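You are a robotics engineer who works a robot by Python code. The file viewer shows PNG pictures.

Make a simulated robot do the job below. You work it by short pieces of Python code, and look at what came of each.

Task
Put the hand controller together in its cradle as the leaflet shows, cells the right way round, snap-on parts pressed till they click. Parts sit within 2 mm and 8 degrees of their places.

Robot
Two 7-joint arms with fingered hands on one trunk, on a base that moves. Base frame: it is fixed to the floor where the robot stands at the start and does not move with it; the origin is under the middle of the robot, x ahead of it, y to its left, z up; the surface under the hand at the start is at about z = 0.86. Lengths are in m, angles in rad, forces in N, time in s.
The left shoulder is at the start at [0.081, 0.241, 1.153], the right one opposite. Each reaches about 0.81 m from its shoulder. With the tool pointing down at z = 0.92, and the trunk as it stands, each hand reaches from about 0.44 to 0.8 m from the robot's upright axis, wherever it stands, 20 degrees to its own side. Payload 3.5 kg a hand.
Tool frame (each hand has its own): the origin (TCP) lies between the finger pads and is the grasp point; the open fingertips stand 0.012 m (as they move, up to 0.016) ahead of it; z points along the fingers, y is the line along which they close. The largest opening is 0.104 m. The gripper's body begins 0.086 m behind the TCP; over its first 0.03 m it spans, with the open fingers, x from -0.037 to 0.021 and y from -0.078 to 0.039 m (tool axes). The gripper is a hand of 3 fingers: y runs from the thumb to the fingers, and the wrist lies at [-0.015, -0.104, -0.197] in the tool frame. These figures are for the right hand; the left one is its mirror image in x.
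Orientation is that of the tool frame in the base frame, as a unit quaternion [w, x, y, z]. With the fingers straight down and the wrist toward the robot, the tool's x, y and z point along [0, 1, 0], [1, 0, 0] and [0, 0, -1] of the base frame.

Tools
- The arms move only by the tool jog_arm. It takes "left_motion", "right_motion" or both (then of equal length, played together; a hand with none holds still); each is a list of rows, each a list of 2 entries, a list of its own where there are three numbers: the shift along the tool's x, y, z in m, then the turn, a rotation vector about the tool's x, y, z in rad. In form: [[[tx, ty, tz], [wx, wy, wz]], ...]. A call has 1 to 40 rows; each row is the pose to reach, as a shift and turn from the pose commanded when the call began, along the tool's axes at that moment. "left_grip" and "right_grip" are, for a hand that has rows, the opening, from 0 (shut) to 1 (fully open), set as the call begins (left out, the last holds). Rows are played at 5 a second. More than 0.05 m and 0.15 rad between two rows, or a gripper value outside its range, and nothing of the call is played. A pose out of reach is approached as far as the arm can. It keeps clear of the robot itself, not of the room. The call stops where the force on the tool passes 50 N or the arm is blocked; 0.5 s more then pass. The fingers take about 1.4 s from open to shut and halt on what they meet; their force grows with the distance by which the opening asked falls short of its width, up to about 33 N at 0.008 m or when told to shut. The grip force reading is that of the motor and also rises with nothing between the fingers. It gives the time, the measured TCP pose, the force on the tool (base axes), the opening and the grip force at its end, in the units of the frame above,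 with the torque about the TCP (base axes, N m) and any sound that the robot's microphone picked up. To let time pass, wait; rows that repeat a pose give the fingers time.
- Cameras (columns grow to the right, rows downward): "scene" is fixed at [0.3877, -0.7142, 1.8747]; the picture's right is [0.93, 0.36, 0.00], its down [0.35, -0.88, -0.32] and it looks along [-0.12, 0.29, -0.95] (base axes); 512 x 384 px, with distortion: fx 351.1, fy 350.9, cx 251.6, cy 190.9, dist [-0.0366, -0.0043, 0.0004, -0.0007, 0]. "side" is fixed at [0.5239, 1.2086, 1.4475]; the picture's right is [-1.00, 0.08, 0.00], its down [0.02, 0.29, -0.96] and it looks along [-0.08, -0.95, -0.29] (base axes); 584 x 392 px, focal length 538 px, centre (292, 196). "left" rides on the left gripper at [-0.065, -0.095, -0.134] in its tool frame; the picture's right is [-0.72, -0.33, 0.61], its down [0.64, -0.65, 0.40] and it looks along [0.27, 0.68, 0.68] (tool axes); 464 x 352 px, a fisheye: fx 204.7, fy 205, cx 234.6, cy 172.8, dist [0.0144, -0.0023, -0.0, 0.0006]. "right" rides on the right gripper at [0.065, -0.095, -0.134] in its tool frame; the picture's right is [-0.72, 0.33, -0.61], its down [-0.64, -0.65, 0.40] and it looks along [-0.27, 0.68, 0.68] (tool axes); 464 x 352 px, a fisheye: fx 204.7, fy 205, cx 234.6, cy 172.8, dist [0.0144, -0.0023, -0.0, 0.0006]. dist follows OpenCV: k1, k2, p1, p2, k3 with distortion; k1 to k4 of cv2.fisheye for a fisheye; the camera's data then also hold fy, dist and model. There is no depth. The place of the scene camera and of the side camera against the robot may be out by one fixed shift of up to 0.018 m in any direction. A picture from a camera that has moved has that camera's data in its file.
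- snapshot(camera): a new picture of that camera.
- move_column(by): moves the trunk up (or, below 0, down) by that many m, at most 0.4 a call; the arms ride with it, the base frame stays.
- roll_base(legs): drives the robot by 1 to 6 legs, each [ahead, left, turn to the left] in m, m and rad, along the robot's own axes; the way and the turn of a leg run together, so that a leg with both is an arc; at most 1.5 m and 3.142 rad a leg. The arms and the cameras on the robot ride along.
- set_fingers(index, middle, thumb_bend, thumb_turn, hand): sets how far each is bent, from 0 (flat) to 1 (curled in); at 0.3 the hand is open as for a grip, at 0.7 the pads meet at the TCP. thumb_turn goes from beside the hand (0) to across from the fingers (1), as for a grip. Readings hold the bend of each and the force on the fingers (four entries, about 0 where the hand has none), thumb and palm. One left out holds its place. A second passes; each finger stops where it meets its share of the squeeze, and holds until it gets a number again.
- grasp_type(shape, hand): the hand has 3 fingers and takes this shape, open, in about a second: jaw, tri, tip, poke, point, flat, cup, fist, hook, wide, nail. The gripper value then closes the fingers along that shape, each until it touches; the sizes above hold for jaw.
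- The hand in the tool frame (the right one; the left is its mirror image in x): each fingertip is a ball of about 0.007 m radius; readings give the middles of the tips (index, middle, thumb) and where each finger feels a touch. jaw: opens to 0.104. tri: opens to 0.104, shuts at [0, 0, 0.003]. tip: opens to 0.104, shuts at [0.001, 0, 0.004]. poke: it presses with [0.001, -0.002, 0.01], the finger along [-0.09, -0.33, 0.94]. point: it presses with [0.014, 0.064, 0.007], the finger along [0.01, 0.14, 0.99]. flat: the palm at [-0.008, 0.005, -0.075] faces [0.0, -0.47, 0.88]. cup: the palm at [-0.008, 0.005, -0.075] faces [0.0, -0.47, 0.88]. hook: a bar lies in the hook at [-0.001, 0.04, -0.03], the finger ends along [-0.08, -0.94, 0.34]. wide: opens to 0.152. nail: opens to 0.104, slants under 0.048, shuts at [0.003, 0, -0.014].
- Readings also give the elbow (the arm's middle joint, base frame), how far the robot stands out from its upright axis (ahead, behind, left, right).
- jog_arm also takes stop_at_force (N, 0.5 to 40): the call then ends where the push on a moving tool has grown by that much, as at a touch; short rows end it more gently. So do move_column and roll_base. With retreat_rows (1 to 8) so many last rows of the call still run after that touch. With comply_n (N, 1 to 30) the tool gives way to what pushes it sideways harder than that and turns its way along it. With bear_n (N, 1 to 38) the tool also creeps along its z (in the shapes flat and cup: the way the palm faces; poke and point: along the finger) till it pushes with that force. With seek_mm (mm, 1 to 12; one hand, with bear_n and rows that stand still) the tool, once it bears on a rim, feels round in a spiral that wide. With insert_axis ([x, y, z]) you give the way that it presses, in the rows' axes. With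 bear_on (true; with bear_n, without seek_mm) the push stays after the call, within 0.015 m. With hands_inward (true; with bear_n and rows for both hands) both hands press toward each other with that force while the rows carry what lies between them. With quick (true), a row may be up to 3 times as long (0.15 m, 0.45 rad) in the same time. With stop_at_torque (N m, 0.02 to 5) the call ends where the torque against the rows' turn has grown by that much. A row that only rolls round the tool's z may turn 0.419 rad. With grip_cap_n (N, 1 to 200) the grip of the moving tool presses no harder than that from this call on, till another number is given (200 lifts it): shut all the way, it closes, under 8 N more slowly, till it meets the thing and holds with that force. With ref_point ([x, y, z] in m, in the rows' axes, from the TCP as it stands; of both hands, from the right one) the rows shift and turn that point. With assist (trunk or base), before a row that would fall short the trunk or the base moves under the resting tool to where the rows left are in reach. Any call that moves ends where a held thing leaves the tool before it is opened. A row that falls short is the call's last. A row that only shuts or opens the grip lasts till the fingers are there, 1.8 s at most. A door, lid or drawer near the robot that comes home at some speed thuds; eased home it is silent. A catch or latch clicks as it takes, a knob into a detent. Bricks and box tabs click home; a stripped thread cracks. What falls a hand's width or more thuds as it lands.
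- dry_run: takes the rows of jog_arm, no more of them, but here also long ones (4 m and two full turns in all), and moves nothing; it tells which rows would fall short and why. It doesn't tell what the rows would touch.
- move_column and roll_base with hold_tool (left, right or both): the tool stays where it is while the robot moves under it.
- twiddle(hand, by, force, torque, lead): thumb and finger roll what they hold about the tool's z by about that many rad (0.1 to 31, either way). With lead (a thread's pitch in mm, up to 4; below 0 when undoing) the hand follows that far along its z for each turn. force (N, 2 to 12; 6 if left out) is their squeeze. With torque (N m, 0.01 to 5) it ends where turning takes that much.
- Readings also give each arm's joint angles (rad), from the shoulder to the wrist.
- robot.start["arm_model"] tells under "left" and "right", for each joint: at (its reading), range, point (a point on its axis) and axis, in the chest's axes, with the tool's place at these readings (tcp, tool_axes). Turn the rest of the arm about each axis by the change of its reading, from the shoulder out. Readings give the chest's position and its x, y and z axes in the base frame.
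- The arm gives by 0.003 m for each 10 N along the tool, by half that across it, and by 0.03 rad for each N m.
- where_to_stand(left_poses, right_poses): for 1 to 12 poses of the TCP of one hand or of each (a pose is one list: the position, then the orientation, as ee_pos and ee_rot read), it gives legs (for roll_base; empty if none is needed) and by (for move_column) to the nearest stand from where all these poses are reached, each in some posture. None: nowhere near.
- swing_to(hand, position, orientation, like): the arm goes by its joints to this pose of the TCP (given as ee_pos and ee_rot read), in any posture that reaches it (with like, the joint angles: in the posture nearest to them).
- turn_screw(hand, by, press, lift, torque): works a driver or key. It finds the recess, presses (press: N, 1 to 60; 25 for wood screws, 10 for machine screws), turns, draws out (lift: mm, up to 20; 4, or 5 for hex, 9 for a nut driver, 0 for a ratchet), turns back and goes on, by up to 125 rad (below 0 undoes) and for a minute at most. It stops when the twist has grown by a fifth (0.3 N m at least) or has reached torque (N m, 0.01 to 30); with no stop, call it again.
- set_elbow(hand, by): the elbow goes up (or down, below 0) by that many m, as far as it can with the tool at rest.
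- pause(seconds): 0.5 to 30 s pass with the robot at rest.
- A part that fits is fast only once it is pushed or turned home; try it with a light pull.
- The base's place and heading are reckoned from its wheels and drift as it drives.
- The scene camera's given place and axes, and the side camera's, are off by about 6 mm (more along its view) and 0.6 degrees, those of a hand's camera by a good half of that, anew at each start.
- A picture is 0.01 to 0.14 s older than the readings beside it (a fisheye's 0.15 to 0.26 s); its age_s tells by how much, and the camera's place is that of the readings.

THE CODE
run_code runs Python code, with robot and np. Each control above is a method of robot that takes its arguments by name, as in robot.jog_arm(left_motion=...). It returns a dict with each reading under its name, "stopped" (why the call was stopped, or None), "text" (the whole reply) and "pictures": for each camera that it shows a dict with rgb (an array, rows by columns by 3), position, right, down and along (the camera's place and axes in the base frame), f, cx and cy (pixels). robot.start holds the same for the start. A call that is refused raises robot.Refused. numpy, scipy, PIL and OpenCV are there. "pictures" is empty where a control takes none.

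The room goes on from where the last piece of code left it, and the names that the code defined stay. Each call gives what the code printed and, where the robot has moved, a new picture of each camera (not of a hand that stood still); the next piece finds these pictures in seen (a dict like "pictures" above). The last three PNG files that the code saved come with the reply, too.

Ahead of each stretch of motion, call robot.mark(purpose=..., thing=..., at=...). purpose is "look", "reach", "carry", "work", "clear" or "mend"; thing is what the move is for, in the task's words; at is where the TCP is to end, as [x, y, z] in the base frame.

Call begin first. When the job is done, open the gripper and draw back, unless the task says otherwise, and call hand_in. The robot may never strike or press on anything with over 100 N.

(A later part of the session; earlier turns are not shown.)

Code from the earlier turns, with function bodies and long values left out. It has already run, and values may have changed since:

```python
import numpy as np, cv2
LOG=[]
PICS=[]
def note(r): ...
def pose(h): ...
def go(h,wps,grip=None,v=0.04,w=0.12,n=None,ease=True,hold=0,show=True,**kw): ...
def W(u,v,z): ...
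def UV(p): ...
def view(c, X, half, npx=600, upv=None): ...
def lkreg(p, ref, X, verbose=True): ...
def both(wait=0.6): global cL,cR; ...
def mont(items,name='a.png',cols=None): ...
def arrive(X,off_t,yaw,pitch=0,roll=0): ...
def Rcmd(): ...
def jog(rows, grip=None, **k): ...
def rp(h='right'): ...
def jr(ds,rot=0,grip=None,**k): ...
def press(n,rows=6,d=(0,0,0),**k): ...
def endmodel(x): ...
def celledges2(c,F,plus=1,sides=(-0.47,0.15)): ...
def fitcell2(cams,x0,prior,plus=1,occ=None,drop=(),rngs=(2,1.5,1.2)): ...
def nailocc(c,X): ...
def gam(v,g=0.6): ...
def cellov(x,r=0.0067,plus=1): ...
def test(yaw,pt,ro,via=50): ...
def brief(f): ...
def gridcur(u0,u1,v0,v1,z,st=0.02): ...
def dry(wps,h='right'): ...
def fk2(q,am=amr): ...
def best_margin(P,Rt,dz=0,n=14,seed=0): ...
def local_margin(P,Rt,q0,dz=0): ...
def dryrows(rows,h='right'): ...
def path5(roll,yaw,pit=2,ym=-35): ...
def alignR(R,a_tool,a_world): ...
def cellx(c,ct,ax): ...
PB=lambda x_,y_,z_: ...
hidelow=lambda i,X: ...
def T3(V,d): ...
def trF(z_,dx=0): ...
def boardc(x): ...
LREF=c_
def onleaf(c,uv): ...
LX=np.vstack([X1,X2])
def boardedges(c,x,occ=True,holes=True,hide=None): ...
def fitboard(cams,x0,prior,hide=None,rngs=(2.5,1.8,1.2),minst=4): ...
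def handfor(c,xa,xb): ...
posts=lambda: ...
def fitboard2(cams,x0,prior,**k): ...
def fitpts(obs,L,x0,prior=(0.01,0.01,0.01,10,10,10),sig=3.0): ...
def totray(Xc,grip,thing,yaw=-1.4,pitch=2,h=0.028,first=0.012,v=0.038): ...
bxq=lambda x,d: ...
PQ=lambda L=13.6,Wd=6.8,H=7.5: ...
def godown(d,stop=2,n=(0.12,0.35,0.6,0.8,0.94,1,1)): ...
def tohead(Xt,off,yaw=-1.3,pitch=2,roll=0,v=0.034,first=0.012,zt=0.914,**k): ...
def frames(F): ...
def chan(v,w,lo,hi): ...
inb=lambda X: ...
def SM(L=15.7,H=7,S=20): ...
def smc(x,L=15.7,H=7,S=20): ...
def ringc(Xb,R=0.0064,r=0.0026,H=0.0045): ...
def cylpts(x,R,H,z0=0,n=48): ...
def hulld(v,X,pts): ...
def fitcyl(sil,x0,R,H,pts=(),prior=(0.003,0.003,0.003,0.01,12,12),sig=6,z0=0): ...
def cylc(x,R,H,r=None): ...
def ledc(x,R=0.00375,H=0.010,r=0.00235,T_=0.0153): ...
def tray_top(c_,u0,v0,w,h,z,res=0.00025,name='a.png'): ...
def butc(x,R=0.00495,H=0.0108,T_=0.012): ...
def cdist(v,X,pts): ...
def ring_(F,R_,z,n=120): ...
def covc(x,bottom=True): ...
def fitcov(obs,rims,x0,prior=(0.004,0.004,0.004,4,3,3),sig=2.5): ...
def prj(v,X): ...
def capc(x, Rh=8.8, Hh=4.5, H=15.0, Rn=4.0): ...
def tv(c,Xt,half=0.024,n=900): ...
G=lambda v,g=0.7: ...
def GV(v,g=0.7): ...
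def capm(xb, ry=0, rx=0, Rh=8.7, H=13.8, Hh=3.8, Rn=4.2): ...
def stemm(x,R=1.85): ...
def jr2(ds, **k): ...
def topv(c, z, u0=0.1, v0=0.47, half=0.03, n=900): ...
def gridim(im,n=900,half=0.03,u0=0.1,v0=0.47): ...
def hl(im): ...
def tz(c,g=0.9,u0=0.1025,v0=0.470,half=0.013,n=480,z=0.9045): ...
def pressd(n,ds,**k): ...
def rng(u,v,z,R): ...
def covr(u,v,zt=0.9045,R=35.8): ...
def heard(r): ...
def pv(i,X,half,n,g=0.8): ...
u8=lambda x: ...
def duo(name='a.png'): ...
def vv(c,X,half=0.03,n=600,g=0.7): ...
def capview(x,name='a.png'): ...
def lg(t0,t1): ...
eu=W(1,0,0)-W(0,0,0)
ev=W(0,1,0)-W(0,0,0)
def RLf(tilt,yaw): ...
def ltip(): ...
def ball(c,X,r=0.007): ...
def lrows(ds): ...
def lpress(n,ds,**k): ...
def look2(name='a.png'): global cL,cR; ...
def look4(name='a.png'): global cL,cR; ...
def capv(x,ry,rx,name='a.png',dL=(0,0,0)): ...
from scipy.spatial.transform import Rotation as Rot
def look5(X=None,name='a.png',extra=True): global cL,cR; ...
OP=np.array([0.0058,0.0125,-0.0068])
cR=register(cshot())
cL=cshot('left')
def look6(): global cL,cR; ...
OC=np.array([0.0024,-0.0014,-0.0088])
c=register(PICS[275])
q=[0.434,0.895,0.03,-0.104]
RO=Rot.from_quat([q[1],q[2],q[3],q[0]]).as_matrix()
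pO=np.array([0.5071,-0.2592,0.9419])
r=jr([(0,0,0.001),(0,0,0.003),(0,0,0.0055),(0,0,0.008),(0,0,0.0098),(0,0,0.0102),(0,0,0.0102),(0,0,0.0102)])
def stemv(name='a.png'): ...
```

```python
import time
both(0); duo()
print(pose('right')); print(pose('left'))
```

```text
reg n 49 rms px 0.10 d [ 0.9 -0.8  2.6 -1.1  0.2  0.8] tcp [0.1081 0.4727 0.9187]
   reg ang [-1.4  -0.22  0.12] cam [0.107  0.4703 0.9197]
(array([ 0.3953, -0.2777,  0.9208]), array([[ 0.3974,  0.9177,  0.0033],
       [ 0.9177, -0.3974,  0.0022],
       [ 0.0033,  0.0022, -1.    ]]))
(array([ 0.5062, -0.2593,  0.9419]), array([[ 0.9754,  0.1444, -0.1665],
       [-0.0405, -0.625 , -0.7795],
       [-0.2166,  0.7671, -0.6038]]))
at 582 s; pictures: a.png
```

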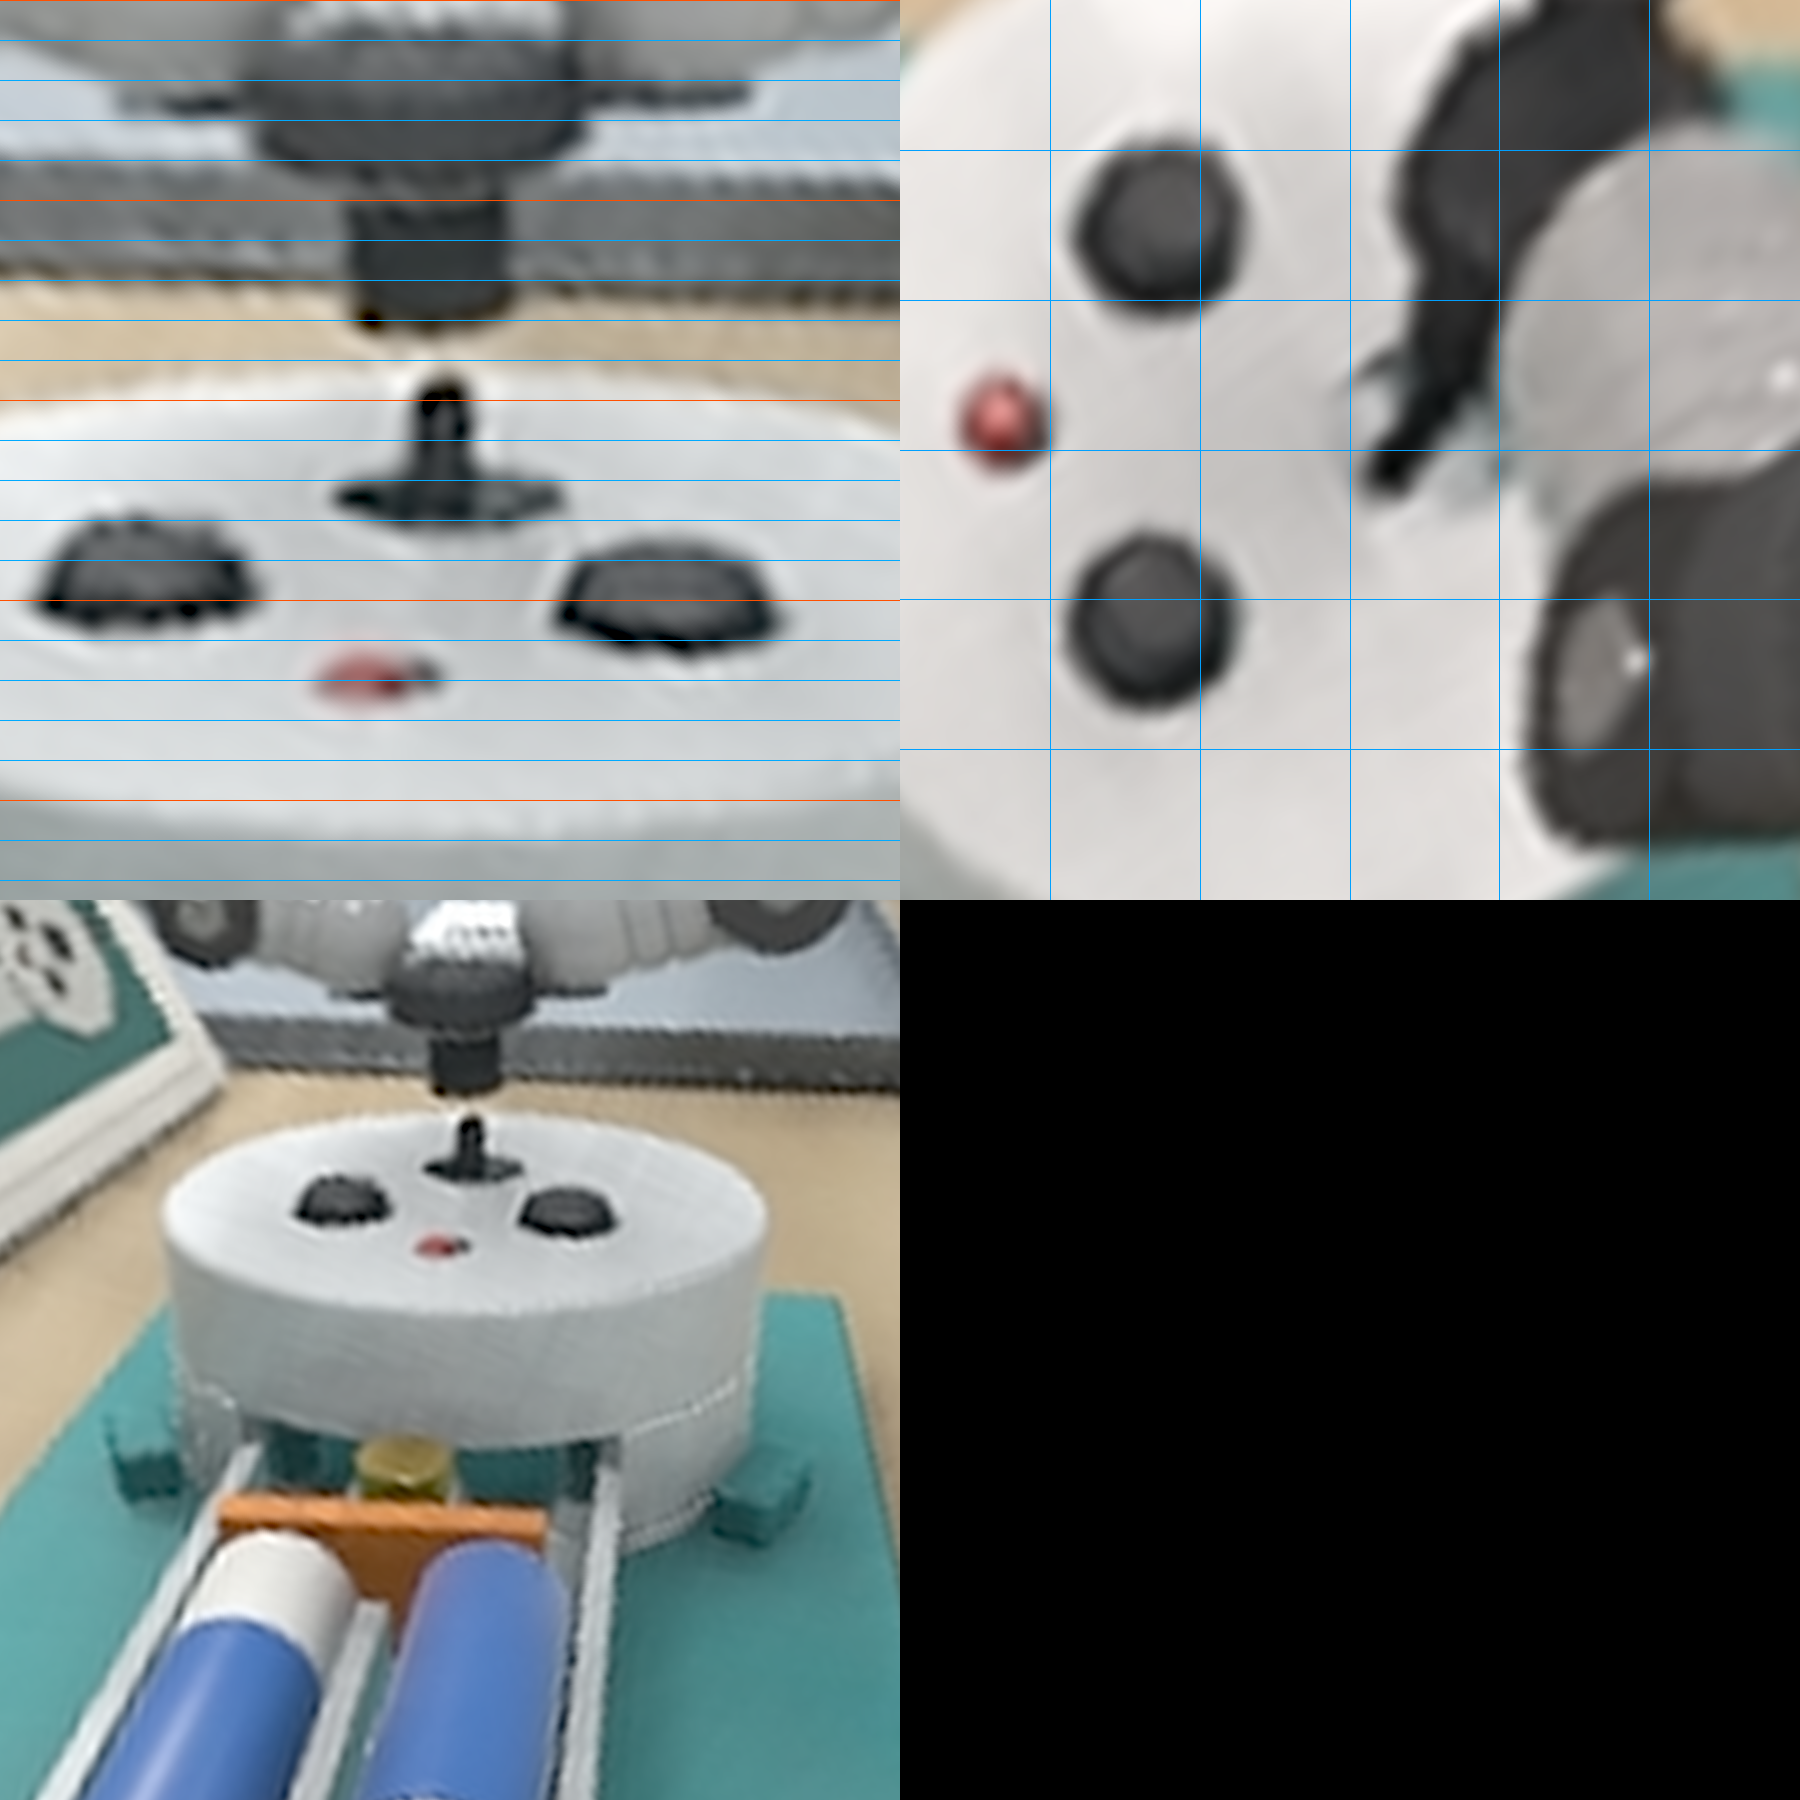

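```python
lg(425,583)
```

```text
428.3 [0.5291 0.4982 0.8939] [-0.3  0.1 -0.6] nail 0.0293 [0.0, 0.1, 0.0, 0.0, 0.1] 
430.0 [0.5268 0.4989 0.8686] [ 0.3  1.1 -0.9] nail 0.0293 [0.1, 0.0, 0.0, 0.0, 0.1] 
431.9 [0.5285 0.4982 0.8679] [ 0.5 -0.7  2.1] nail 0.0112 [4.6, 0.0, 0.0, 0.0, 4.4] 
432.9 [0.5285 0.4982 0.8874] [-0.6 -1.3  0. ] nail 0.0112 [4.1, 0.0, 0.0, 0.0, 4.2] 
437.2 [0.1047 0.4705 0.9208] [-0.3 -0.4 -0.2] nail 0.0106 [4.0, 0.0, 0.0, 0.0, 4.3] 
439.2 [0.1032 0.4699 0.9091] [0.1 0.  0.3] nail 0.011 [5.5, 0.0, 0.0, 0.0, 5.6] 
440.9 [0.1035 0.4703 0.9079] [-1.4  0.5  8.1] nail 0.0115 [13.6, 0.0, 0.1, 0.0, 15.9] 
442.6 [0.1042 0.4716 0.9066] [ 0.3  0.  11.2] nail 0.0119 [16.5, 0.1, 0.0, 0.1, 18.1] heard: snap, pop
443.6 [0.1035 0.4705 0.9084] [1.3 0.2 4.2] nail 0.0117 [10.2, 0.0, 0.1, 0.1, 10.1] 
444.7 [0.1039 0.47   0.9103] [0.7 0.5 0.2] nail 0.0108 [4.2, 0.0, 0.1, 0.0, 4.3] 
445.8 [0.1036 0.471  0.9126] [-0.4  0.4 -0.6] nail 0.0107 [3.9, 0.0, 0.1, 0.0, 4.1] 
447.2 [0.1046 0.4698 0.9097] [0.5 0.3 0. ] nail 0.0107 [4.3, 0.0, 0.0, 0.0, 4.3] 
449.4 [0.1033 0.4686 0.917 ] [ 0.2 -0.1  0.4] nail 0.0253 [0.0, 0.1, 0.0, 0.0, 0.0] 
450.9 [0.1034 0.461  0.9178] [-1.   0.  -0.2] nail 0.0064 [0.1, 0.0, 0.0, 0.0, 0.1] 
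452.3 [0.1062 0.4565 0.916 ] [ 0.1 -0.3  1.2] nail 0.0041 [1.1, 0.0, 0.1, 0.0, 0.0] 
454.3 [0.1057 0.4564 0.9131] [-0.1 -0.3  6.3] nail 0.0043 [7.0, 0.1, 0.0, 0.0, 0.1] 
455.6 [0.1052 0.4567 0.9131] [-1.  -0.4  9.6] nail 0.0045 [10.1, 0.1, 0.0, 0.1, 0.0] 
457.1 [0.1068 0.4563 0.9192] [ 0.1 -0.3 -0.1] nail 0.0054 [0.1, 0.0, 0.1, 0.0, 0.0] 
458.9 [0.1033 0.4694 0.9073] [-0.2 -0.4 -0.9] nail 0.0255 [0.0, 0.0, 0.1, 0.0, 0.0] 
460.0 [0.1064 0.4694 0.9079] [-0.7 -1.2  1. ] nail 0.0132 [4.2, 0.0, 0.0, 0.1, 4.6] 
461.4 [0.106  0.4701 0.9099] [ 0.3 -0.4 -1. ] nail 0.0116 [5.7, 0.0, 0.0, 0.0, 5.9] 
462.5 [0.1055 0.4709 0.9127] [ 0.7  1.1 -1.1] nail 0.0116 [5.6, 0.0, 0.0, 0.0, 5.8] 
464.1 [0.1062 0.4727 0.911 ] [-0.1  0.2 -0.8] nail 0.0112 [5.2, 0.1, 0.1, 0.0, 5.6] 
466.2 [0.1051 0.4697 0.9093] [ 0.6 -0.3  2. ] nail 0.0115 [6.8, 0.0, 0.0, 0.0, 6.9] 
467.7 [0.1055 0.4688 0.908 ] [ 0.1 -0.6  6.9] nail 0.0121 [8.8, 0.0, 0.0, 0.0, 9.3] 
469.1 [0.1064 0.4696 0.9072] [-0.2  1.   8. ] nail 0.0122 [9.3, 0.0, 0.0, 0.0, 9.8] 
470.5 [0.1086 0.4682 0.9049] [0.  0.3 9.9] nail 0.0125 [9.4, 0.0, 0.1, 0.1, 11.6] 
471.3 [0.1084 0.4687 0.9077] [1.6 0.1 4.3] nail 0.011 [8.0, 0.0, 0.0, 0.0, 6.5] 
474.0 [0.1011 0.4687 0.9376] [ 0.1 -0.6 -1.1] nail 0.0315 [0.0, 0.1, 0.0, 0.0, 0.1] 
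474.9 [0.1008 0.4686 0.9377] [-0.3 -0.7  0. ] jaw 0.0947 [0.1, 0.0, 0.0, 0.0, 0.0] 
478.7 [0.0936 0.4678 0.9203] [0.2 1.  0. ] jaw 0.0824 [0.0, 0.0, 0.1, 0.0, 0.0] 
480.3 [0.0938 0.466  0.9025] [-0.7 -0.2  0.7] jaw 0.0824 [0.0, 0.0, 0.0, 0.0, 0.0] 
481.9 [0.0943 0.466  0.9025] [-0.4 -1.2 -0.2] jaw 0.0601 [14.1, 7.9, 0.0, 0.0, 23.3] 
482.8 [0.0939 0.4659 0.9031] [-2. -1.  2.] jaw 0.063 [12.1, 7.3, 0.0, 0.0, 21.0] 
483.6 [0.0936 0.4656 0.9029] [-0.2 -0.7  3.4] jaw 0.062 [12.8, 8.2, 0.1, 0.1, 21.5] 
484.5 [0.0941 0.4664 0.9039] [-0.8 -0.1  5.8] jaw 0.063 [11.2, 9.1, 0.0, 0.0, 18.5] 
485.4 [0.0922 0.4668 0.9044] [-0.8 -2.3  7.4] jaw 0.0563 [18.2, 14.2, 0.0, 0.0, 31.8] 
486.1 [0.0918 0.4665 0.9056] [-1.7 -2.4  9.3] jaw 0.055 [18.8, 17.6, 0.1, 0.0, 33.0] 
487.1 [0.0914 0.4668 0.9065] [-2.6 -2.1 13.4] jaw 0.0536 [16.5, 23.3, 0.1, 0.0, 28.5] 
488.1 [0.0935 0.4678 0.9032] [-1.7  0.2  5.4] jaw 0.0607 [11.7, 12.1, 0.0, 0.0, 19.5] 
489.7 [0.0972 0.4649 0.9344] [ 1.3 -0.4  0.1] jaw 0.0865 [0.1, 0.1, 0.0, 0.1, 0.0] 
493.4 [0.0996 0.4723 0.9351] [-0.1 -0.4  0. ] jaw 0.0286 [0.0, 0.1, 0.1, 0.0, 0.0] 
495.0 [0.1005 0.4688 0.9195] [ 0.3 -1.   0.3] jaw 0.0286 [0.0, 0.0, 0.0, 0.0, 0.0] 
496.6 [0.0987 0.4681 0.9197] [0.7 0.8 1.2] jaw 0.0092 [3.7, 1.4, 0.0, 0.0, 5.2] 
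498.1 [0.0997 0.4699 0.9225] [-0.1 -0.4 -1.1] jaw 0.0093 [8.0, 6.1, 0.0, 0.0, 11.2] 
499.7 [0.0995 0.4742 0.9231] [-1.6  0.9  0.1] jaw 0.0096 [7.8, 5.6, 0.0, 0.0, 12.4] 
501.7 [0.1003 0.4708 0.9225] [ 0.3  0.  -0.7] jaw 0.0096 [8.5, 7.0, 0.1, 0.0, 11.7] 
503.4 [0.1001 0.4696 0.9193] [0.8 0.8 2.9] jaw 0.0096 [8.7, 7.2, 0.0, 0.0, 12.1] 
505.0 [0.1    0.4705 0.9174] [0.6 1.8 6.7] jaw 0.0098 [8.7, 7.1, 0.1, 0.1, 12.4] 
506.6 [0.0996 0.4704 0.9179] [-0.2 -0.1  2.8] jaw 0.0098 [7.6, 6.6, 0.1, 0.0, 11.5] 
508.5 [0.0995 0.4704 0.9178] [-0.5  0.4  2.8] jaw 0.0099 [7.6, 7.9, 0.1, 0.0, 12.6] 
510.1 [0.0989 0.4703 0.9177] [0.  0.3 1.8] jaw 0.0098 [7.7, 7.8, 0.1, 0.1, 12.3] 
511.6 [0.0989 0.4704 0.9179] [-0.5 -0.3  1.3] jaw 0.0093 [7.8, 7.9, 0.0, 0.0, 11.9] 
512.5 [0.0988 0.4703 0.9177] [0.6 1.  2.3] jaw 0.0093 [7.9, 7.9, 0.0, 0.0, 12.0] 
514.5 [0.1009 0.4681 0.9178] [0.  0.4 1.7] jaw 0.009 [7.8, 8.1, 0.0, 0.0, 11.8] 
516.8 [0.0991 0.4726 0.9249] [ 3.6 -0.2  1.5] jaw 0.0004 [0.0, 3.7, 0.0, 0.0, 0.1] heard: pop
518.9 [0.0981 0.4776 0.9279] [ 0.8  0.7 -0.6] jaw 0.0003 [0.0, 0.0, 0.1, 0.0, 0.0] 
520.1 [0.1038 0.4727 0.9409] [-0.8  0.2  0.6] jaw 0.0003 [0.0, 0.0, 0.0, 0.0, 0.0] 
521.0 [0.1029 0.4722 0.9407] [0.4 0.7 0.3] nail 0.0973 [0.0, 0.1, 0.1, 0.0, 0.0] 
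524.3 [0.1128 0.4669 0.9228] [-0.4 -0.8 -0.1] nail 0.0303 [0.0, 0.1, 0.0, 0.0, 0.0] 
525.7 [0.1112 0.4668 0.9112] [ 0.  -0.2 -0.1] nail 0.0258 [0.0, 0.0, 0.0, 0.0, 0.0] 
528.1 [0.1096 0.4671 0.9124] [ 1.4 -1.1  1.7] nail 0.0068 [3.3, 0.1, 0.1, 0.0, 1.2] 
530.3 [0.1116 0.4659 0.9077] [-1.  -0.5  0.2] nail 0.0268 [0.1, 0.0, 0.0, 0.1, 0.0] 
532.4 [0.1097 0.4675 0.9088] [-2.2  0.2  1.3] nail 0.0125 [3.8, 0.0, 0.1, 0.0, 5.7] 
534.0 [0.1072 0.4701 0.9079] [-0.7  0.6  1.5] nail 0.0117 [4.3, 0.1, 0.0, 0.1, 6.4] heard: snap
536.6 [0.1067 0.4669 0.9219] [0.4 0.4 0.6] nail 0.0243 [0.0, 0.0, 0.0, 0.0, 0.0] 
538.6 [0.1102 0.4584 0.9188] [ 0.3  0.2 -0.5] nail 0.0053 [0.0, 0.1, 0.1, 0.1, 0.0] 
539.2 [0.1096 0.458  0.9156] [-0.5  0.6  0.6] nail 0.0056 [0.1, 0.1, 0.0, 0.0, 0.1] 
541.1 [0.1093 0.4579 0.9145] [1.7 0.4 6.6] nail 0.0058 [6.4, 0.1, 0.1, 0.0, 0.1] 
542.9 [0.11   0.4582 0.9109] [ 2.1 -1.1 11.8] nail 0.0066 [11.8, 0.0, 0.0, 0.0, 0.0] 
544.7 [0.1102 0.4585 0.9135] [0.2 0.4 1.7] nail 0.0064 [2.5, 0.0, 0.0, 0.0, 0.0] 
546.7 [0.1094 0.4565 0.9124] [-0.4  0.   1.6] nail 0.0071 [1.7, 0.0, 0.0, 0.0, 0.1] 
548.6 [0.1098 0.4572 0.9122] [-0.7 -1.1  9.5] nail 0.0062 [9.1, 0.0, 0.0, 0.0, 0.1] heard: snap
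550.2 [0.1096 0.4566 0.9262] [-0.6  0.4  0.5] nail 0.0072 [0.0, 0.0, 0.0, 0.0, 0.0] heard: pop
552.8 [0.1077 0.4719 0.9108] [-0.6  0.6 -1.1] nail 0.0252 [0.0, 0.0, 0.0, 0.0, 0.1] 
553.8 [0.1069 0.4679 0.9075] [-0.7  0.3 -0.8] nail 0.0252 [0.1, 0.0, 0.0, 0.0, 0.0] 
555.8 [0.1078 0.4694 0.9088] [-0.5  0.2  2.3] nail 0.0106 [5.5, 0.0, 0.0, 0.1, 5.8] 
557.6 [0.106  0.4703 0.912 ] [-0.1 -1.  -2.8] nail 0.0097 [4.0, 0.0, 0.0, 0.1, 4.1] 
559.1 [0.1066 0.4702 0.9105] [ 0.5 -0.1 -0.3] nail 0.0103 [5.2, 0.0, 0.0, 0.0, 4.9] 
560.6 [0.1065 0.4698 0.9079] [-0.5 -0.1  1.5] nail 0.0114 [6.7, 0.0, 0.0, 0.0, 5.8] 
562.3 [0.106  0.4709 0.9091] [-0.3 -0.5 -0.2] nail 0.011 [5.1, 0.0, 0.0, 0.1, 4.9] 
564.3 [0.1076 0.4738 0.9114] [-1.4  0.7 -2.3] nail 0.0103 [4.0, 0.0, 0.0, 0.0, 5.4] 
566.2 [0.1069 0.4744 0.9143] [-1.  -0.8 -0.8] nail 0.0102 [3.9, 0.0, 0.1, 0.0, 4.2] heard: pop
568.0 [0.1064 0.4717 0.9132] [ 0.5 -0.6 -0.2] nail 0.0107 [3.2, 0.1, 0.0, 0.0, 3.1] 
569.9 [0.1065 0.4711 0.9119] [ 0.2 -0.9  1.6] nail 0.0113 [4.3, 0.0, 0.0, 0.0, 4.0] 
572.3 [0.1129 0.4711 0.91  ] [0.3 0.5 1.4] nail 0.0113 [4.4, 0.0, 0.1, 0.0, 4.1] 
574.0 [0.1161 0.4712 0.9122] [-1.1  2.2  1.3] nail 0.011 [4.5, 0.1, 0.0, 0.0, 6.0] 
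576.2 [0.1074 0.4706 0.9111] [ 0.2 -0.1  1.6] nail 0.0108 [4.7, 0.0, 0.0, 0.0, 4.1] 
577.5 [0.1078 0.4714 0.9108] [-0.2  0.1  2.3] nail 0.0108 [4.7, 0.1, 0.0, 0.0, 4.5] 
579.8 [0.108  0.4713 0.9104] [-0.6 -1.   1.2] nail 0.0105 [4.7, 0.1, 0.1, 0.0, 5.0] heard: snap
582.1 [0.1086 0.4707 0.9208] [-0.4  1.2  0. ] nail 0.0105 [4.5, 0.0, 0.1, 0.1, 4.2]
at 582 s; pictures: none, as the robot has not moved
```

```python
for f in [pressd,jr,press,arrive,godown,jog,heard]:
    print(f.__name__); print(brief(f)[:1800]); print('======')
print(OP,OC)
```

```text
pressd
pose + NULL 'right' (1) unpack_sequence =p, R; jr + NULL ds <TUP1> n np array + NULL|self R (1) T ez unary_negative @ tolist + NULL|self (0) ('bear_n', 'insert_axis') <CON2> k dict_merge (1) RET;
======
jr
jog + NULL rows_rel + NULL ds, rot (2) grip <TUP2> <MAP0> k dict_merge (1) RET;
======
press
jr + NULL d <LIS1> rows * <TUP1> n pose + NULL 'right' (1) 1 [] T ez unary_negative @ tolist + NULL|self (0) ('bear_n', 'insert_axis') <CON2> k dict_merge (1) RET;
======
arrive
down + NULL YAW yaw + pitch, roll (3) =R, X; R, off_t @ - R <TUP2> RET;
======
godown
jr + NULL n get_iter a swap <LIS0> swap get_iter for_iter:to L2 =a, d; 0 [] min + NULL 1 a 1.6 * (2) * d 1 [] min + NULL 1 a 1.6 * (2) * d 2 [] a * <TUP3> list_append jump_backward:to L1 end_for ; swap =a; stop ('stop_at_force',) (2) RET; swap ; swap =a; reraise
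======
jog
pose + NULL 'right' (1) 1 [] =R0; CH 'S' [] to_bool pop_jump_if_true:to L1 CH 'S' [] append + NULL|self R0 copy + NULL|self (0) (1) ; Rcmd + NULL (0) T R0 @ =M, rows; get_iter t w a swap <LIS0> swap get_iter for_iter:to L7 unpack_sequence =t, w; M np array + NULL|self t (1) @ get_iter a swap <LIS0> swap get_iter for_iter:to L4 =a; float + NULL a (1) list_append jump_backward:to L3 end_for ; swap =a; M np array + NULL|self w (1) @ get_iter a swap <LIS0> swap get_iter for_iter:to L6 =a; float + NULL a (1) list_append jump_backward:to L5 end_for ; swap =a; <LIS2> list_append jump_backward:to L2 end_for ; =rr; =w; =t; =a; grip pop_jump_if_none:to L8 float + NULL grip (1) k 'right_grip' =; 'insert_axis' k contains_op pop_jump_if_false:to L11 M np array + NULL|self k 'insert_axis' [] (1) @ get_iter a swap <LIS0> swap get_iter for_iter:to L10 =a; float + NULL a (1) list_append jump_backward:to L9 end_for ; swap =a; k 'insert_axis' =; note + NULL robot jog_arm () 'right_motion' rr <MAP1> k dict_merge (1) (1) =r; pose + NULL 'right' (1) 1 [] =R1; CH 'Q' [] Rot from_rotvec + NULL|self rr -1 [] 1 [] (1) as_matrix + NULL|self (0) @ =Q; Rot from_matrix + NULL|self Rcmd + NULL (0) CH 'Q' [] T @ Q @ T R1 @ (1) magnitude + NULL|self (0) 0.02 compare_op:bool(>) pop_jump_if_true:to L12 r 'stopped' [] to_bool pop_jump_if_false:to L13 np linalg norm + NULL|self rr -1 [] 1 [] (1) 0.02 compare_op:bool(>) pop_jump_if_false:to L13 CH 'Q' [] Rcmd + NULL (0) T @ R1 @ =Q; print + NULL '   (chain reset)' (1) ; Q CH 'Q' =; CH 'S' [] append + NULL|self R1, Q T @ (1) ; rp + NULL (0) ; extra + NULL r (1) ; r RET; swap ; swap =a; reraise swap ; swap =a; reraise swap ; swap =a; =w; =t; reraise swap ; swap =a; reraise
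======
heard
r 'text' [] split + NULL|self '\n' (1) get_iter ln swap <LIS0> swap get_iter for_iter:to L3 =ln; 'heard' ln contains_op pop_jump_if_true:to L2 jump_backward:to L1 ln list_append jump_backward:to L1 end_for ; swap =ln; RET; swap ; swap =ln; reraise
======
[ 0.0058  0.0125 -0.0068] [ 0.0024 -0.0014 -0.0088]
at 582 s; pictures: none, as the robot has not moved
```

```python
from scipy.spatial.transform import Rotation as Rot
def quat2R(q): return Rot.from_quat([q[1],q[2],q[3],q[0]]).as_matrix()
def touv(F): F=np.array(F); return np.array([F@eu,F@ev,F[2]])
def det(t0,t1):
    for r in LOG:
        if t0<=r['t']<=t1:
            p=np.array(r['right_ee_pos']); R=quat2R(r['right_ee_rot'])
            tip=p+R@np.array(r['right_fingertips'][0])
            mf=r.get('right_mean force'); 
            print(r['t'],'tcp',np.round(UV(p),4),'tip',np.round(UV(tip),4),'F',np.round(touv(r['right_wrist_force']),1),'mF',None if mf is None else np.round(touv(mf),2),'T',np.round(touv(r['right_wrist_torque']),2),'tipT',r['right_fingertips'][0],'touch',r.get('right_touch',[None])[0],r.get('heard',''))
det(450,458); print(); det(536,551)
```

```text
450.9 tcp [0.1034 0.461  0.9178] tip [0.1014 0.4712 0.9312] F [ 0.4 -0.9 -0.2] mF [-0.27 -0.06  0.32] T [ 0.05  0.01 -0.01] tipT [0.0022, 0.0088, -0.0144] touch None 
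452.3 tcp [0.1062 0.4565 0.916 ] tip [0.1032 0.4675 0.9275] F [0.2 0.2 1.2] mF [0.32 0.23 1.48] T [ 0.01 -0.02 -0.02] tipT [0.0032, 0.0097, -0.0126] touch [0.0073, 0.0127, -0.0053] 
454.3 tcp [0.1057 0.4564 0.9131] tip [0.1021 0.4669 0.9261] F [0.3 0.  6.3] mF [-0.21  0.5   5.27] T [0.1  0.07 0.  ] tipT [0.0038, 0.0091, -0.0139] touch [0.006, 0.0122, -0.0071] 
455.6 tcp [0.1052 0.4567 0.9131] tip [0.1017 0.4671 0.9262] F [ 0.7 -0.8  9.6] mF [-0.08 -0.07  9.62] T [0.13 0.06 0.  ] tipT [0.0038, 0.0091, -0.0139] touch [0.0061, 0.0128, -0.0069] 
457.1 tcp [0.1068 0.4563 0.9192] tip [0.1032 0.468  0.9311] F [ 0.2  0.2 -0.1] mF [-0.17  0.29 -0.1 ] T [-0.01  0.01  0.01] tipT [0.0039, 0.0103, -0.013] touch None 

536.6 tcp [0.1067 0.4669 0.9219] tip [0.1046 0.4862 0.9363] F [-0.5  0.2  0.6] mF [0.07 0.02 0.15] T [-0.01  0.03  0.02] tipT [0.0021, 0.0192, -0.0145] touch None 
538.6 tcp [0.1102 0.4584 0.9188] tip [0.1061 0.4687 0.931 ] F [-0.3  0.2 -0.5] mF [ 0.25 -0.28 -0.16] T [-0.    0.03  0.  ] tipT [0.0043, 0.0088, -0.0132] touch None 
539.2 tcp [0.1096 0.458  0.9156] tip [0.1056 0.4699 0.9291] F [-0.4 -0.7  0.6] mF None T [-0.02  0.    0.02] tipT [0.0043, 0.0103, -0.0147] touch None 
541.1 tcp [0.1093 0.4579 0.9145] tip [0.1058 0.4694 0.9272] F [-1.   1.4  6.6] mF [-0.22  0.78  6.23] T [ 0.06  0.06 -0.01] tipT [0.0038, 0.0102, -0.0138] touch [0.0059, 0.014, -0.0075] 
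542.9 tcp [0.11   0.4582 0.9109] tip [0.1065 0.4698 0.9237] F [ 0.2  2.4 11.8] mF [ 0.33  1.81 10.25] T [0.18 0.11 0.  ] tipT [0.0038, 0.0102, -0.0138] touch [0.0062, 0.0127, -0.0071] 
544.7 tcp [0.1102 0.4585 0.9135] tip [0.1075 0.4711 0.9244] F [-0.4  0.   1.7] mF [0.01 0.01 4.01] T [ 0.02 -0.   -0.02] tipT [0.0029, 0.0113, -0.0121] touch [0.0056, 0.0128, -0.0058] 
546.7 tcp [0.1094 0.4565 0.9124] tip [0.1067 0.4691 0.9245] F [ 0.2 -0.4  1.6] mF [-0.02  0.35  1.76] T [ 0.02  0.04 -0.03] tipT [0.003, 0.0112, -0.0133] touch [0.0065, 0.0134, -0.0072] 
548.6 tcp [0.1098 0.4572 0.9122] tip [0.1066 0.4673 0.9247] F [ 1.3 -0.2  9.5] mF [0.3  0.52 9.44] T [0.15 0.04 0.  ] tipT [0.0034, 0.0088, -0.0134] touch [0.0056, 0.0135, -0.0065] snap
550.2 tcp [0.1096 0.4566 0.9262] tip [0.1058 0.4682 0.939 ] F [-0.1 -0.7  0.5] mF None T [-0.01 -0.    0.01] tipT [0.004, 0.0101, -0.014] touch None pop
at 582 s; pictures: none, as the robot has not moved
```

```python
for f in [capm,vv,stemv,duo,both]:
    print(f.__name__); print(brief(f)[:1500]); print('======')
```

```text
capm
W + NULL xb (0) =B; W + NULL 1 0 0 (3) W + NULL 0 0 0 (3) - =eu; W + NULL 0 1 0 (3) W + NULL 0 0 0 (3) - =ev; ez np tan + NULL|self np radians + NULL|self ry (1) (1) eu * + np tan + NULL|self np radians + NULL|self rx (1) (1) ev * + =ax, ax; np linalg norm + NULL|self ax (1) /= =ax; np cross + NULL|self ev, ax (2) =e1, e1; np linalg norm + NULL|self e1 (1) /= =e1; np cross + NULL|self ax, e1 (2) =e2; <LIS0> =cs; Rn 0 <TUP2> Rn, H Hh - <TUP2> Rh, H Hh - <TUP2> Rh, H 0.7 - <TUP2> <TUP4> get_iter for_iter:to L4 unpack_sequence =rr, h; cs append + NULL|self np array + NULL|self np linspace + NULL|self 0 2 np pi * 40 (3) get_iter a swap <LIS0> swap get_iter for_iter:to L3 =a; B, ax h * 1000 / + rr 1000 / np cos + NULL|self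 a (1) e1 * np sin + NULL|self a (1) e2 * + * + list_append jump_backward:to L2 end_for ; swap =a; (1) (1) ; jump_backward:to L1 end_for ; cs RET; swap ; swap =a; reraise
======
vv
G + NULL view + NULL c, X half, n (4) g (2) =im; isinstance + NULL im dict (2) to_bool pop_jump_if_false:to L1 im 'rgb' [] jump_forward:to L2 im =im; u8 + NULL im (1) RET;
======
stemv
lkreg + NULL PICS 276 [] LREF LX False (4) =ref; mont + NULL hl + NULL vv + NULL cL W + NULL 0.1035 0.4703 0.908 (3) 0.012 600 0.55 (5) (1) hl + NULL vv + NULL ref W + NULL 0.1035 0.4703 0.908 (3) 0.012 600 0.55 (5) (1) vv + NULL cR W + NULL 0.104 0.4703 0.906 (3) 0.012 600 0.55 (5) vv + NULL cL W + NULL 0.1035 0.4703 0.915 (3) 0.024 600 0.55 (5) vv + NULL cR W + NULL 0.104 0.4703 0.915 (3) 0.024 600 0.55 (5) vv + NULL c W + NULL 0.103 0.4703 0.906 (3) 0.012 600 0.55 (5) <LIS6> name 3 (3) ; return_const:None
======
duo
hl + NULL G + NULL view + NULL cL W + NULL 0.1025 0.4703 0.908 (3) 0.024 900 (4) 0.6 (2) (1) =im1; gridim + NULL topv + NULL cR 0.9045 (2) (1) =im2; G + NULL view + NULL cL W + NULL 0.075 0.47 0.893 (3) 0.05 900 (4) 0.7 (2) =im3; isinstance + NULL im3 dict (2) to_bool pop_jump_if_false:to L1 im3 'rgb' [] jump_forward:to L2 im3 =im3; mont + NULL im1, im2 u8 + NULL im3 (1) <LIS3> name 2 (3) ; return_const:None
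======
both
time sleep + NULL|self wait (1) ; register + NULL cshot + NULL (0) (1) =cR; lkreg + NULL cshot + NULL 'left' (1) LREF LX False (4) =cL; print + NULL '   reg ang' ang + NULL toolpose + NULL cR (1) 1 [] (1) round + NULL|self 2 (1) 'cam' UV + NULL toolpose + NULL cal + NULL PICS -2 [] (1) (1) 0 [] (1) (4) ; return_const:None
======
at 582 s; pictures: none, as the robot has not moved
```

```python
def ring3(u,v,z,R,n=40):
    return np.array([W(u+R/1000*np.cos(a),v+R/1000*np.sin(a),z) for a in np.linspace(0,2*np.pi,n)])
def ovl(cap,ry,rx,stem,half=0.016,Xc=(0.104,0.4703,0.914),name='a.png'):
    ims=[]
    for cc in (cL,cR):
        v=view(cc,W(*Xc),half,900)
        g=G(v,0.55)
        im0=u8(g['rgb'] if isinstance(g,dict) else g)
        im=im0.copy()
        import cv2
        def dr(cs,col):
            for cu in cs:
                P=np.array([prj(v,X) for X in cu]).reshape(-1,2)
                cv2.polylines(im,[np.round(P*16).astype(np.int32)],False,col,1,cv2.LINE_AA,4)
        if cap is not None: dr(capm(cap,ry,rx),(255,0,0))
        if stem is not None: dr([ring3(stem[0],stem[1],z,1.8) for z in (0.9005,0.9048,0.9119)],(0,255,0))
        dr([ring3(0.1040,0.4703,0.9048,6)],(0,128,255))
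        ims+= [im0,im]
    mont(ims,name,2)
ovl([0.1047,0.4712,0.9139],0,0,(0.1047,0.4706))
```

```text
at 582 s; pictures: a.png
```

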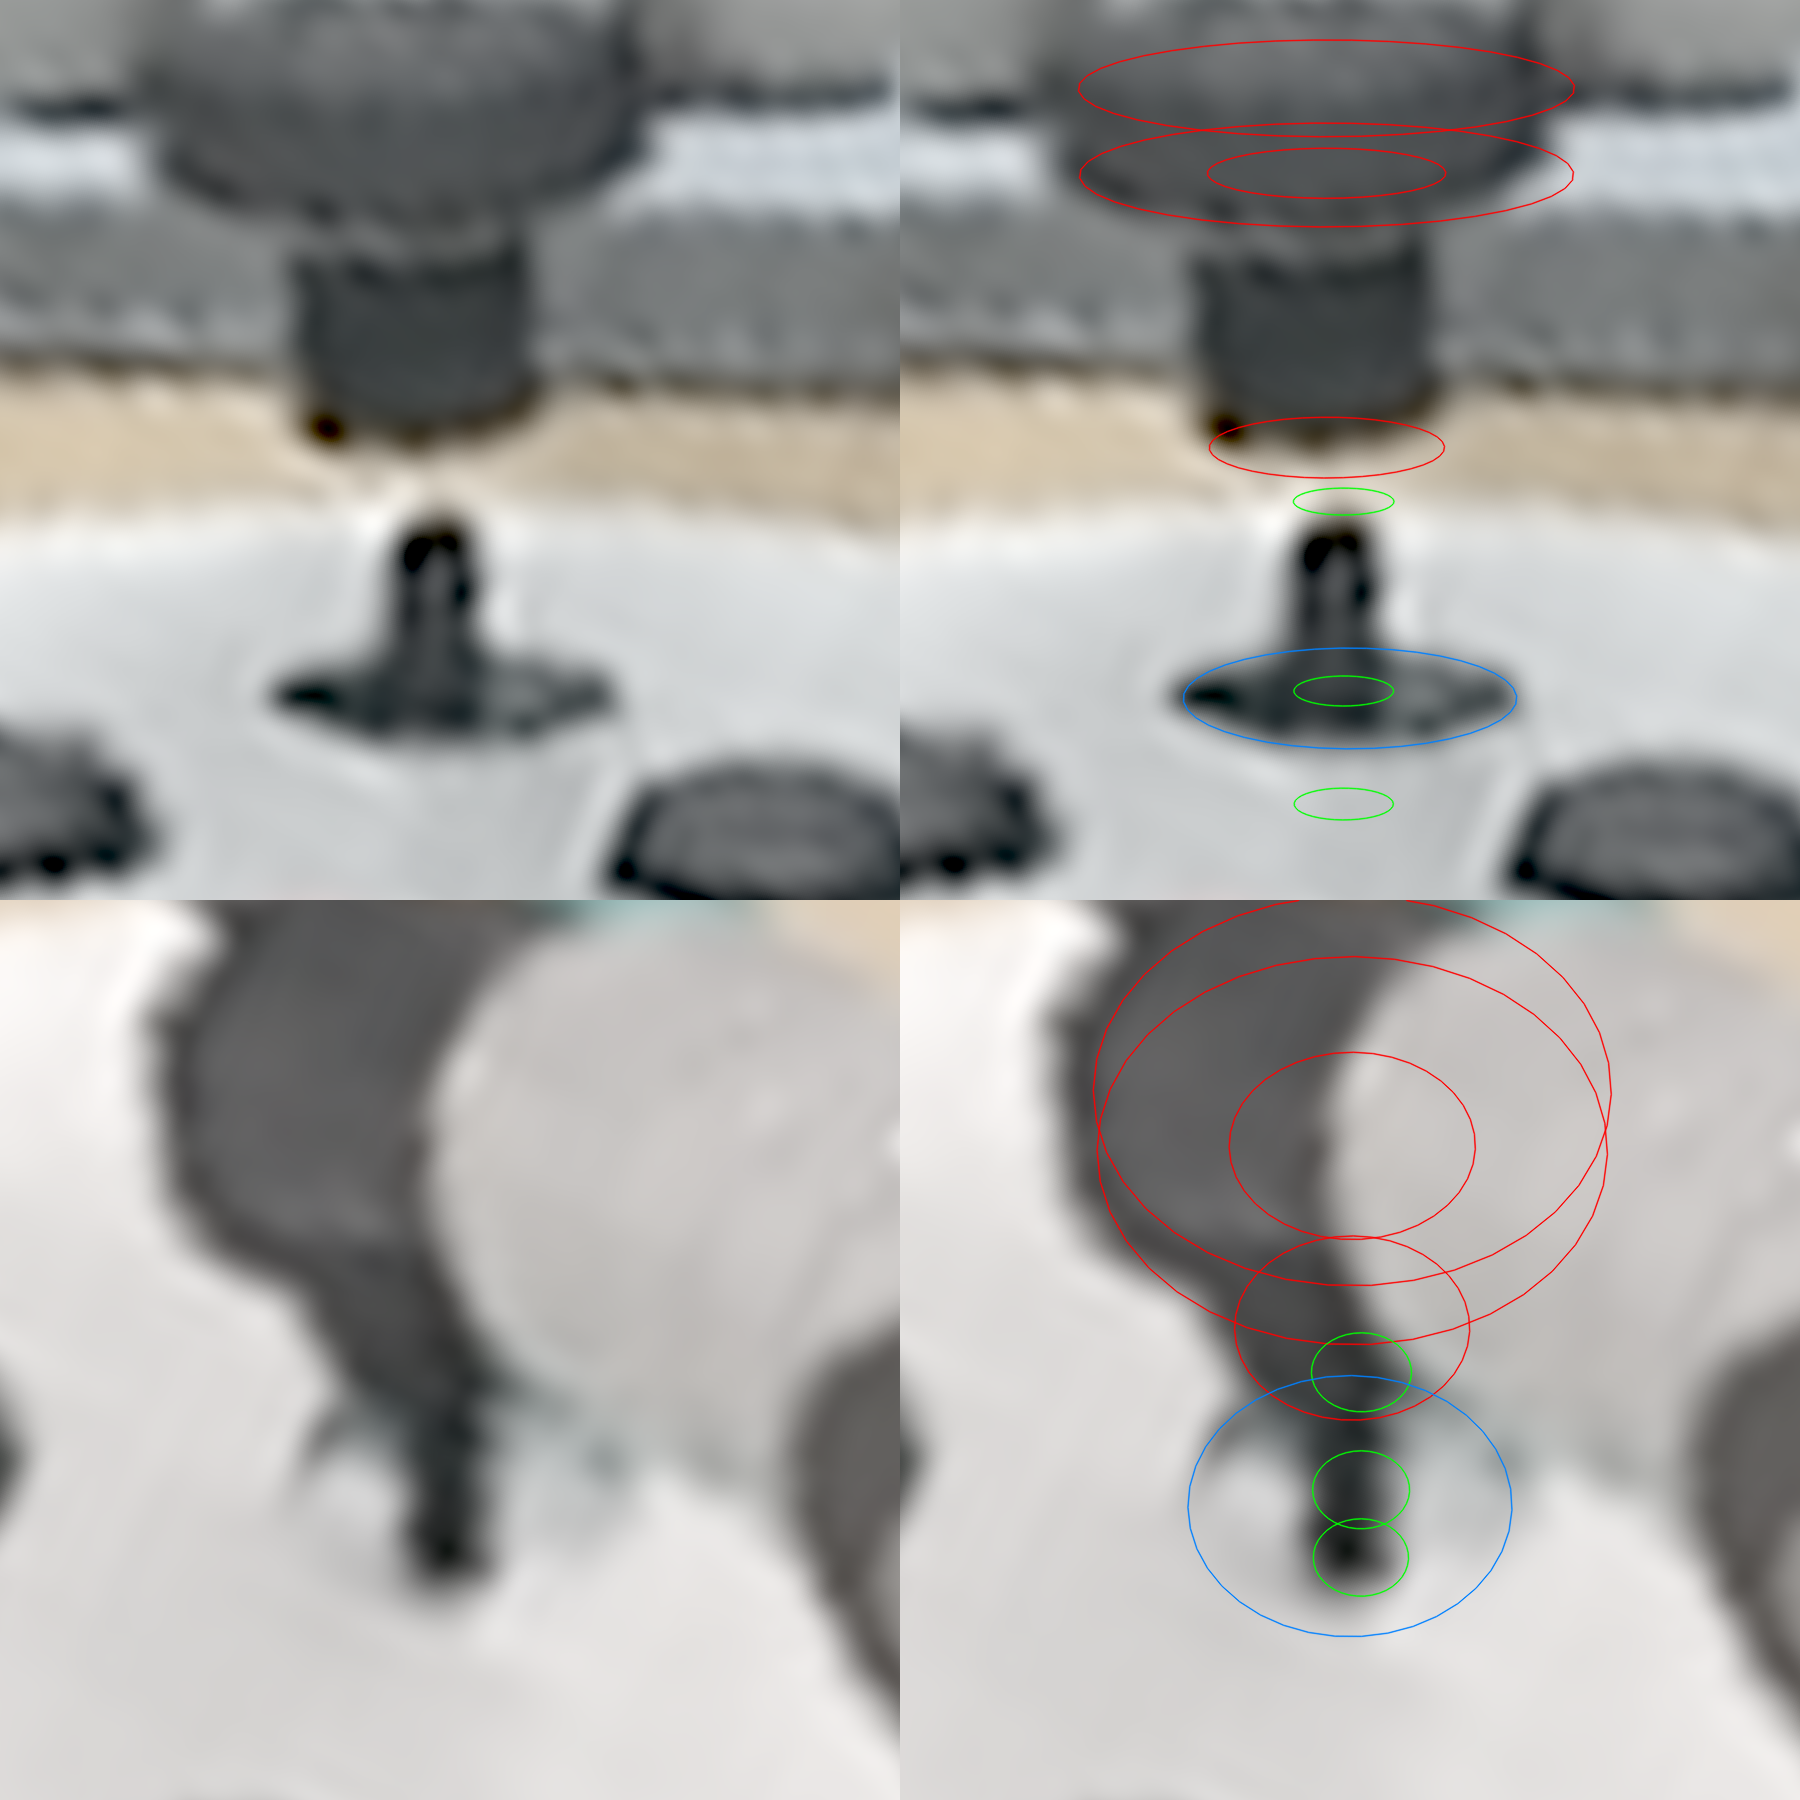

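```python
robot.mark(purpose='mend',thing='stick cap',at=[float(a) for a in W(0.1083,0.472,0.9117)])
r=godown([0.0002,-0.0007,-0.007],stop=2); print(heard(r), r.get('right_mean force'))
both(0.5); ovl([0.1045,0.4708,0.9078],0,0,(0.1043,0.4708),Xc=(0.104,0.4703,0.911))
```

```text
t 583.7 uvz [0.1079 0.4701 0.9138] ang [-1.4 -0.3  0. ] F [ 0.3 -0.2  0.4] open 0.0105 ff 4.6 0.0 4.3 
[] None
reg n 47 rms px 0.08 d [-0.3  0.5 -0.2 -1.4  1.2 -1.2] tcp [0.1081 0.4713 0.9134]
   reg ang [-1.37 -0.23  0.1 ] cam [0.1078 0.472  0.9136]
at 584 s; pictures: scene, right, side, a.png
```

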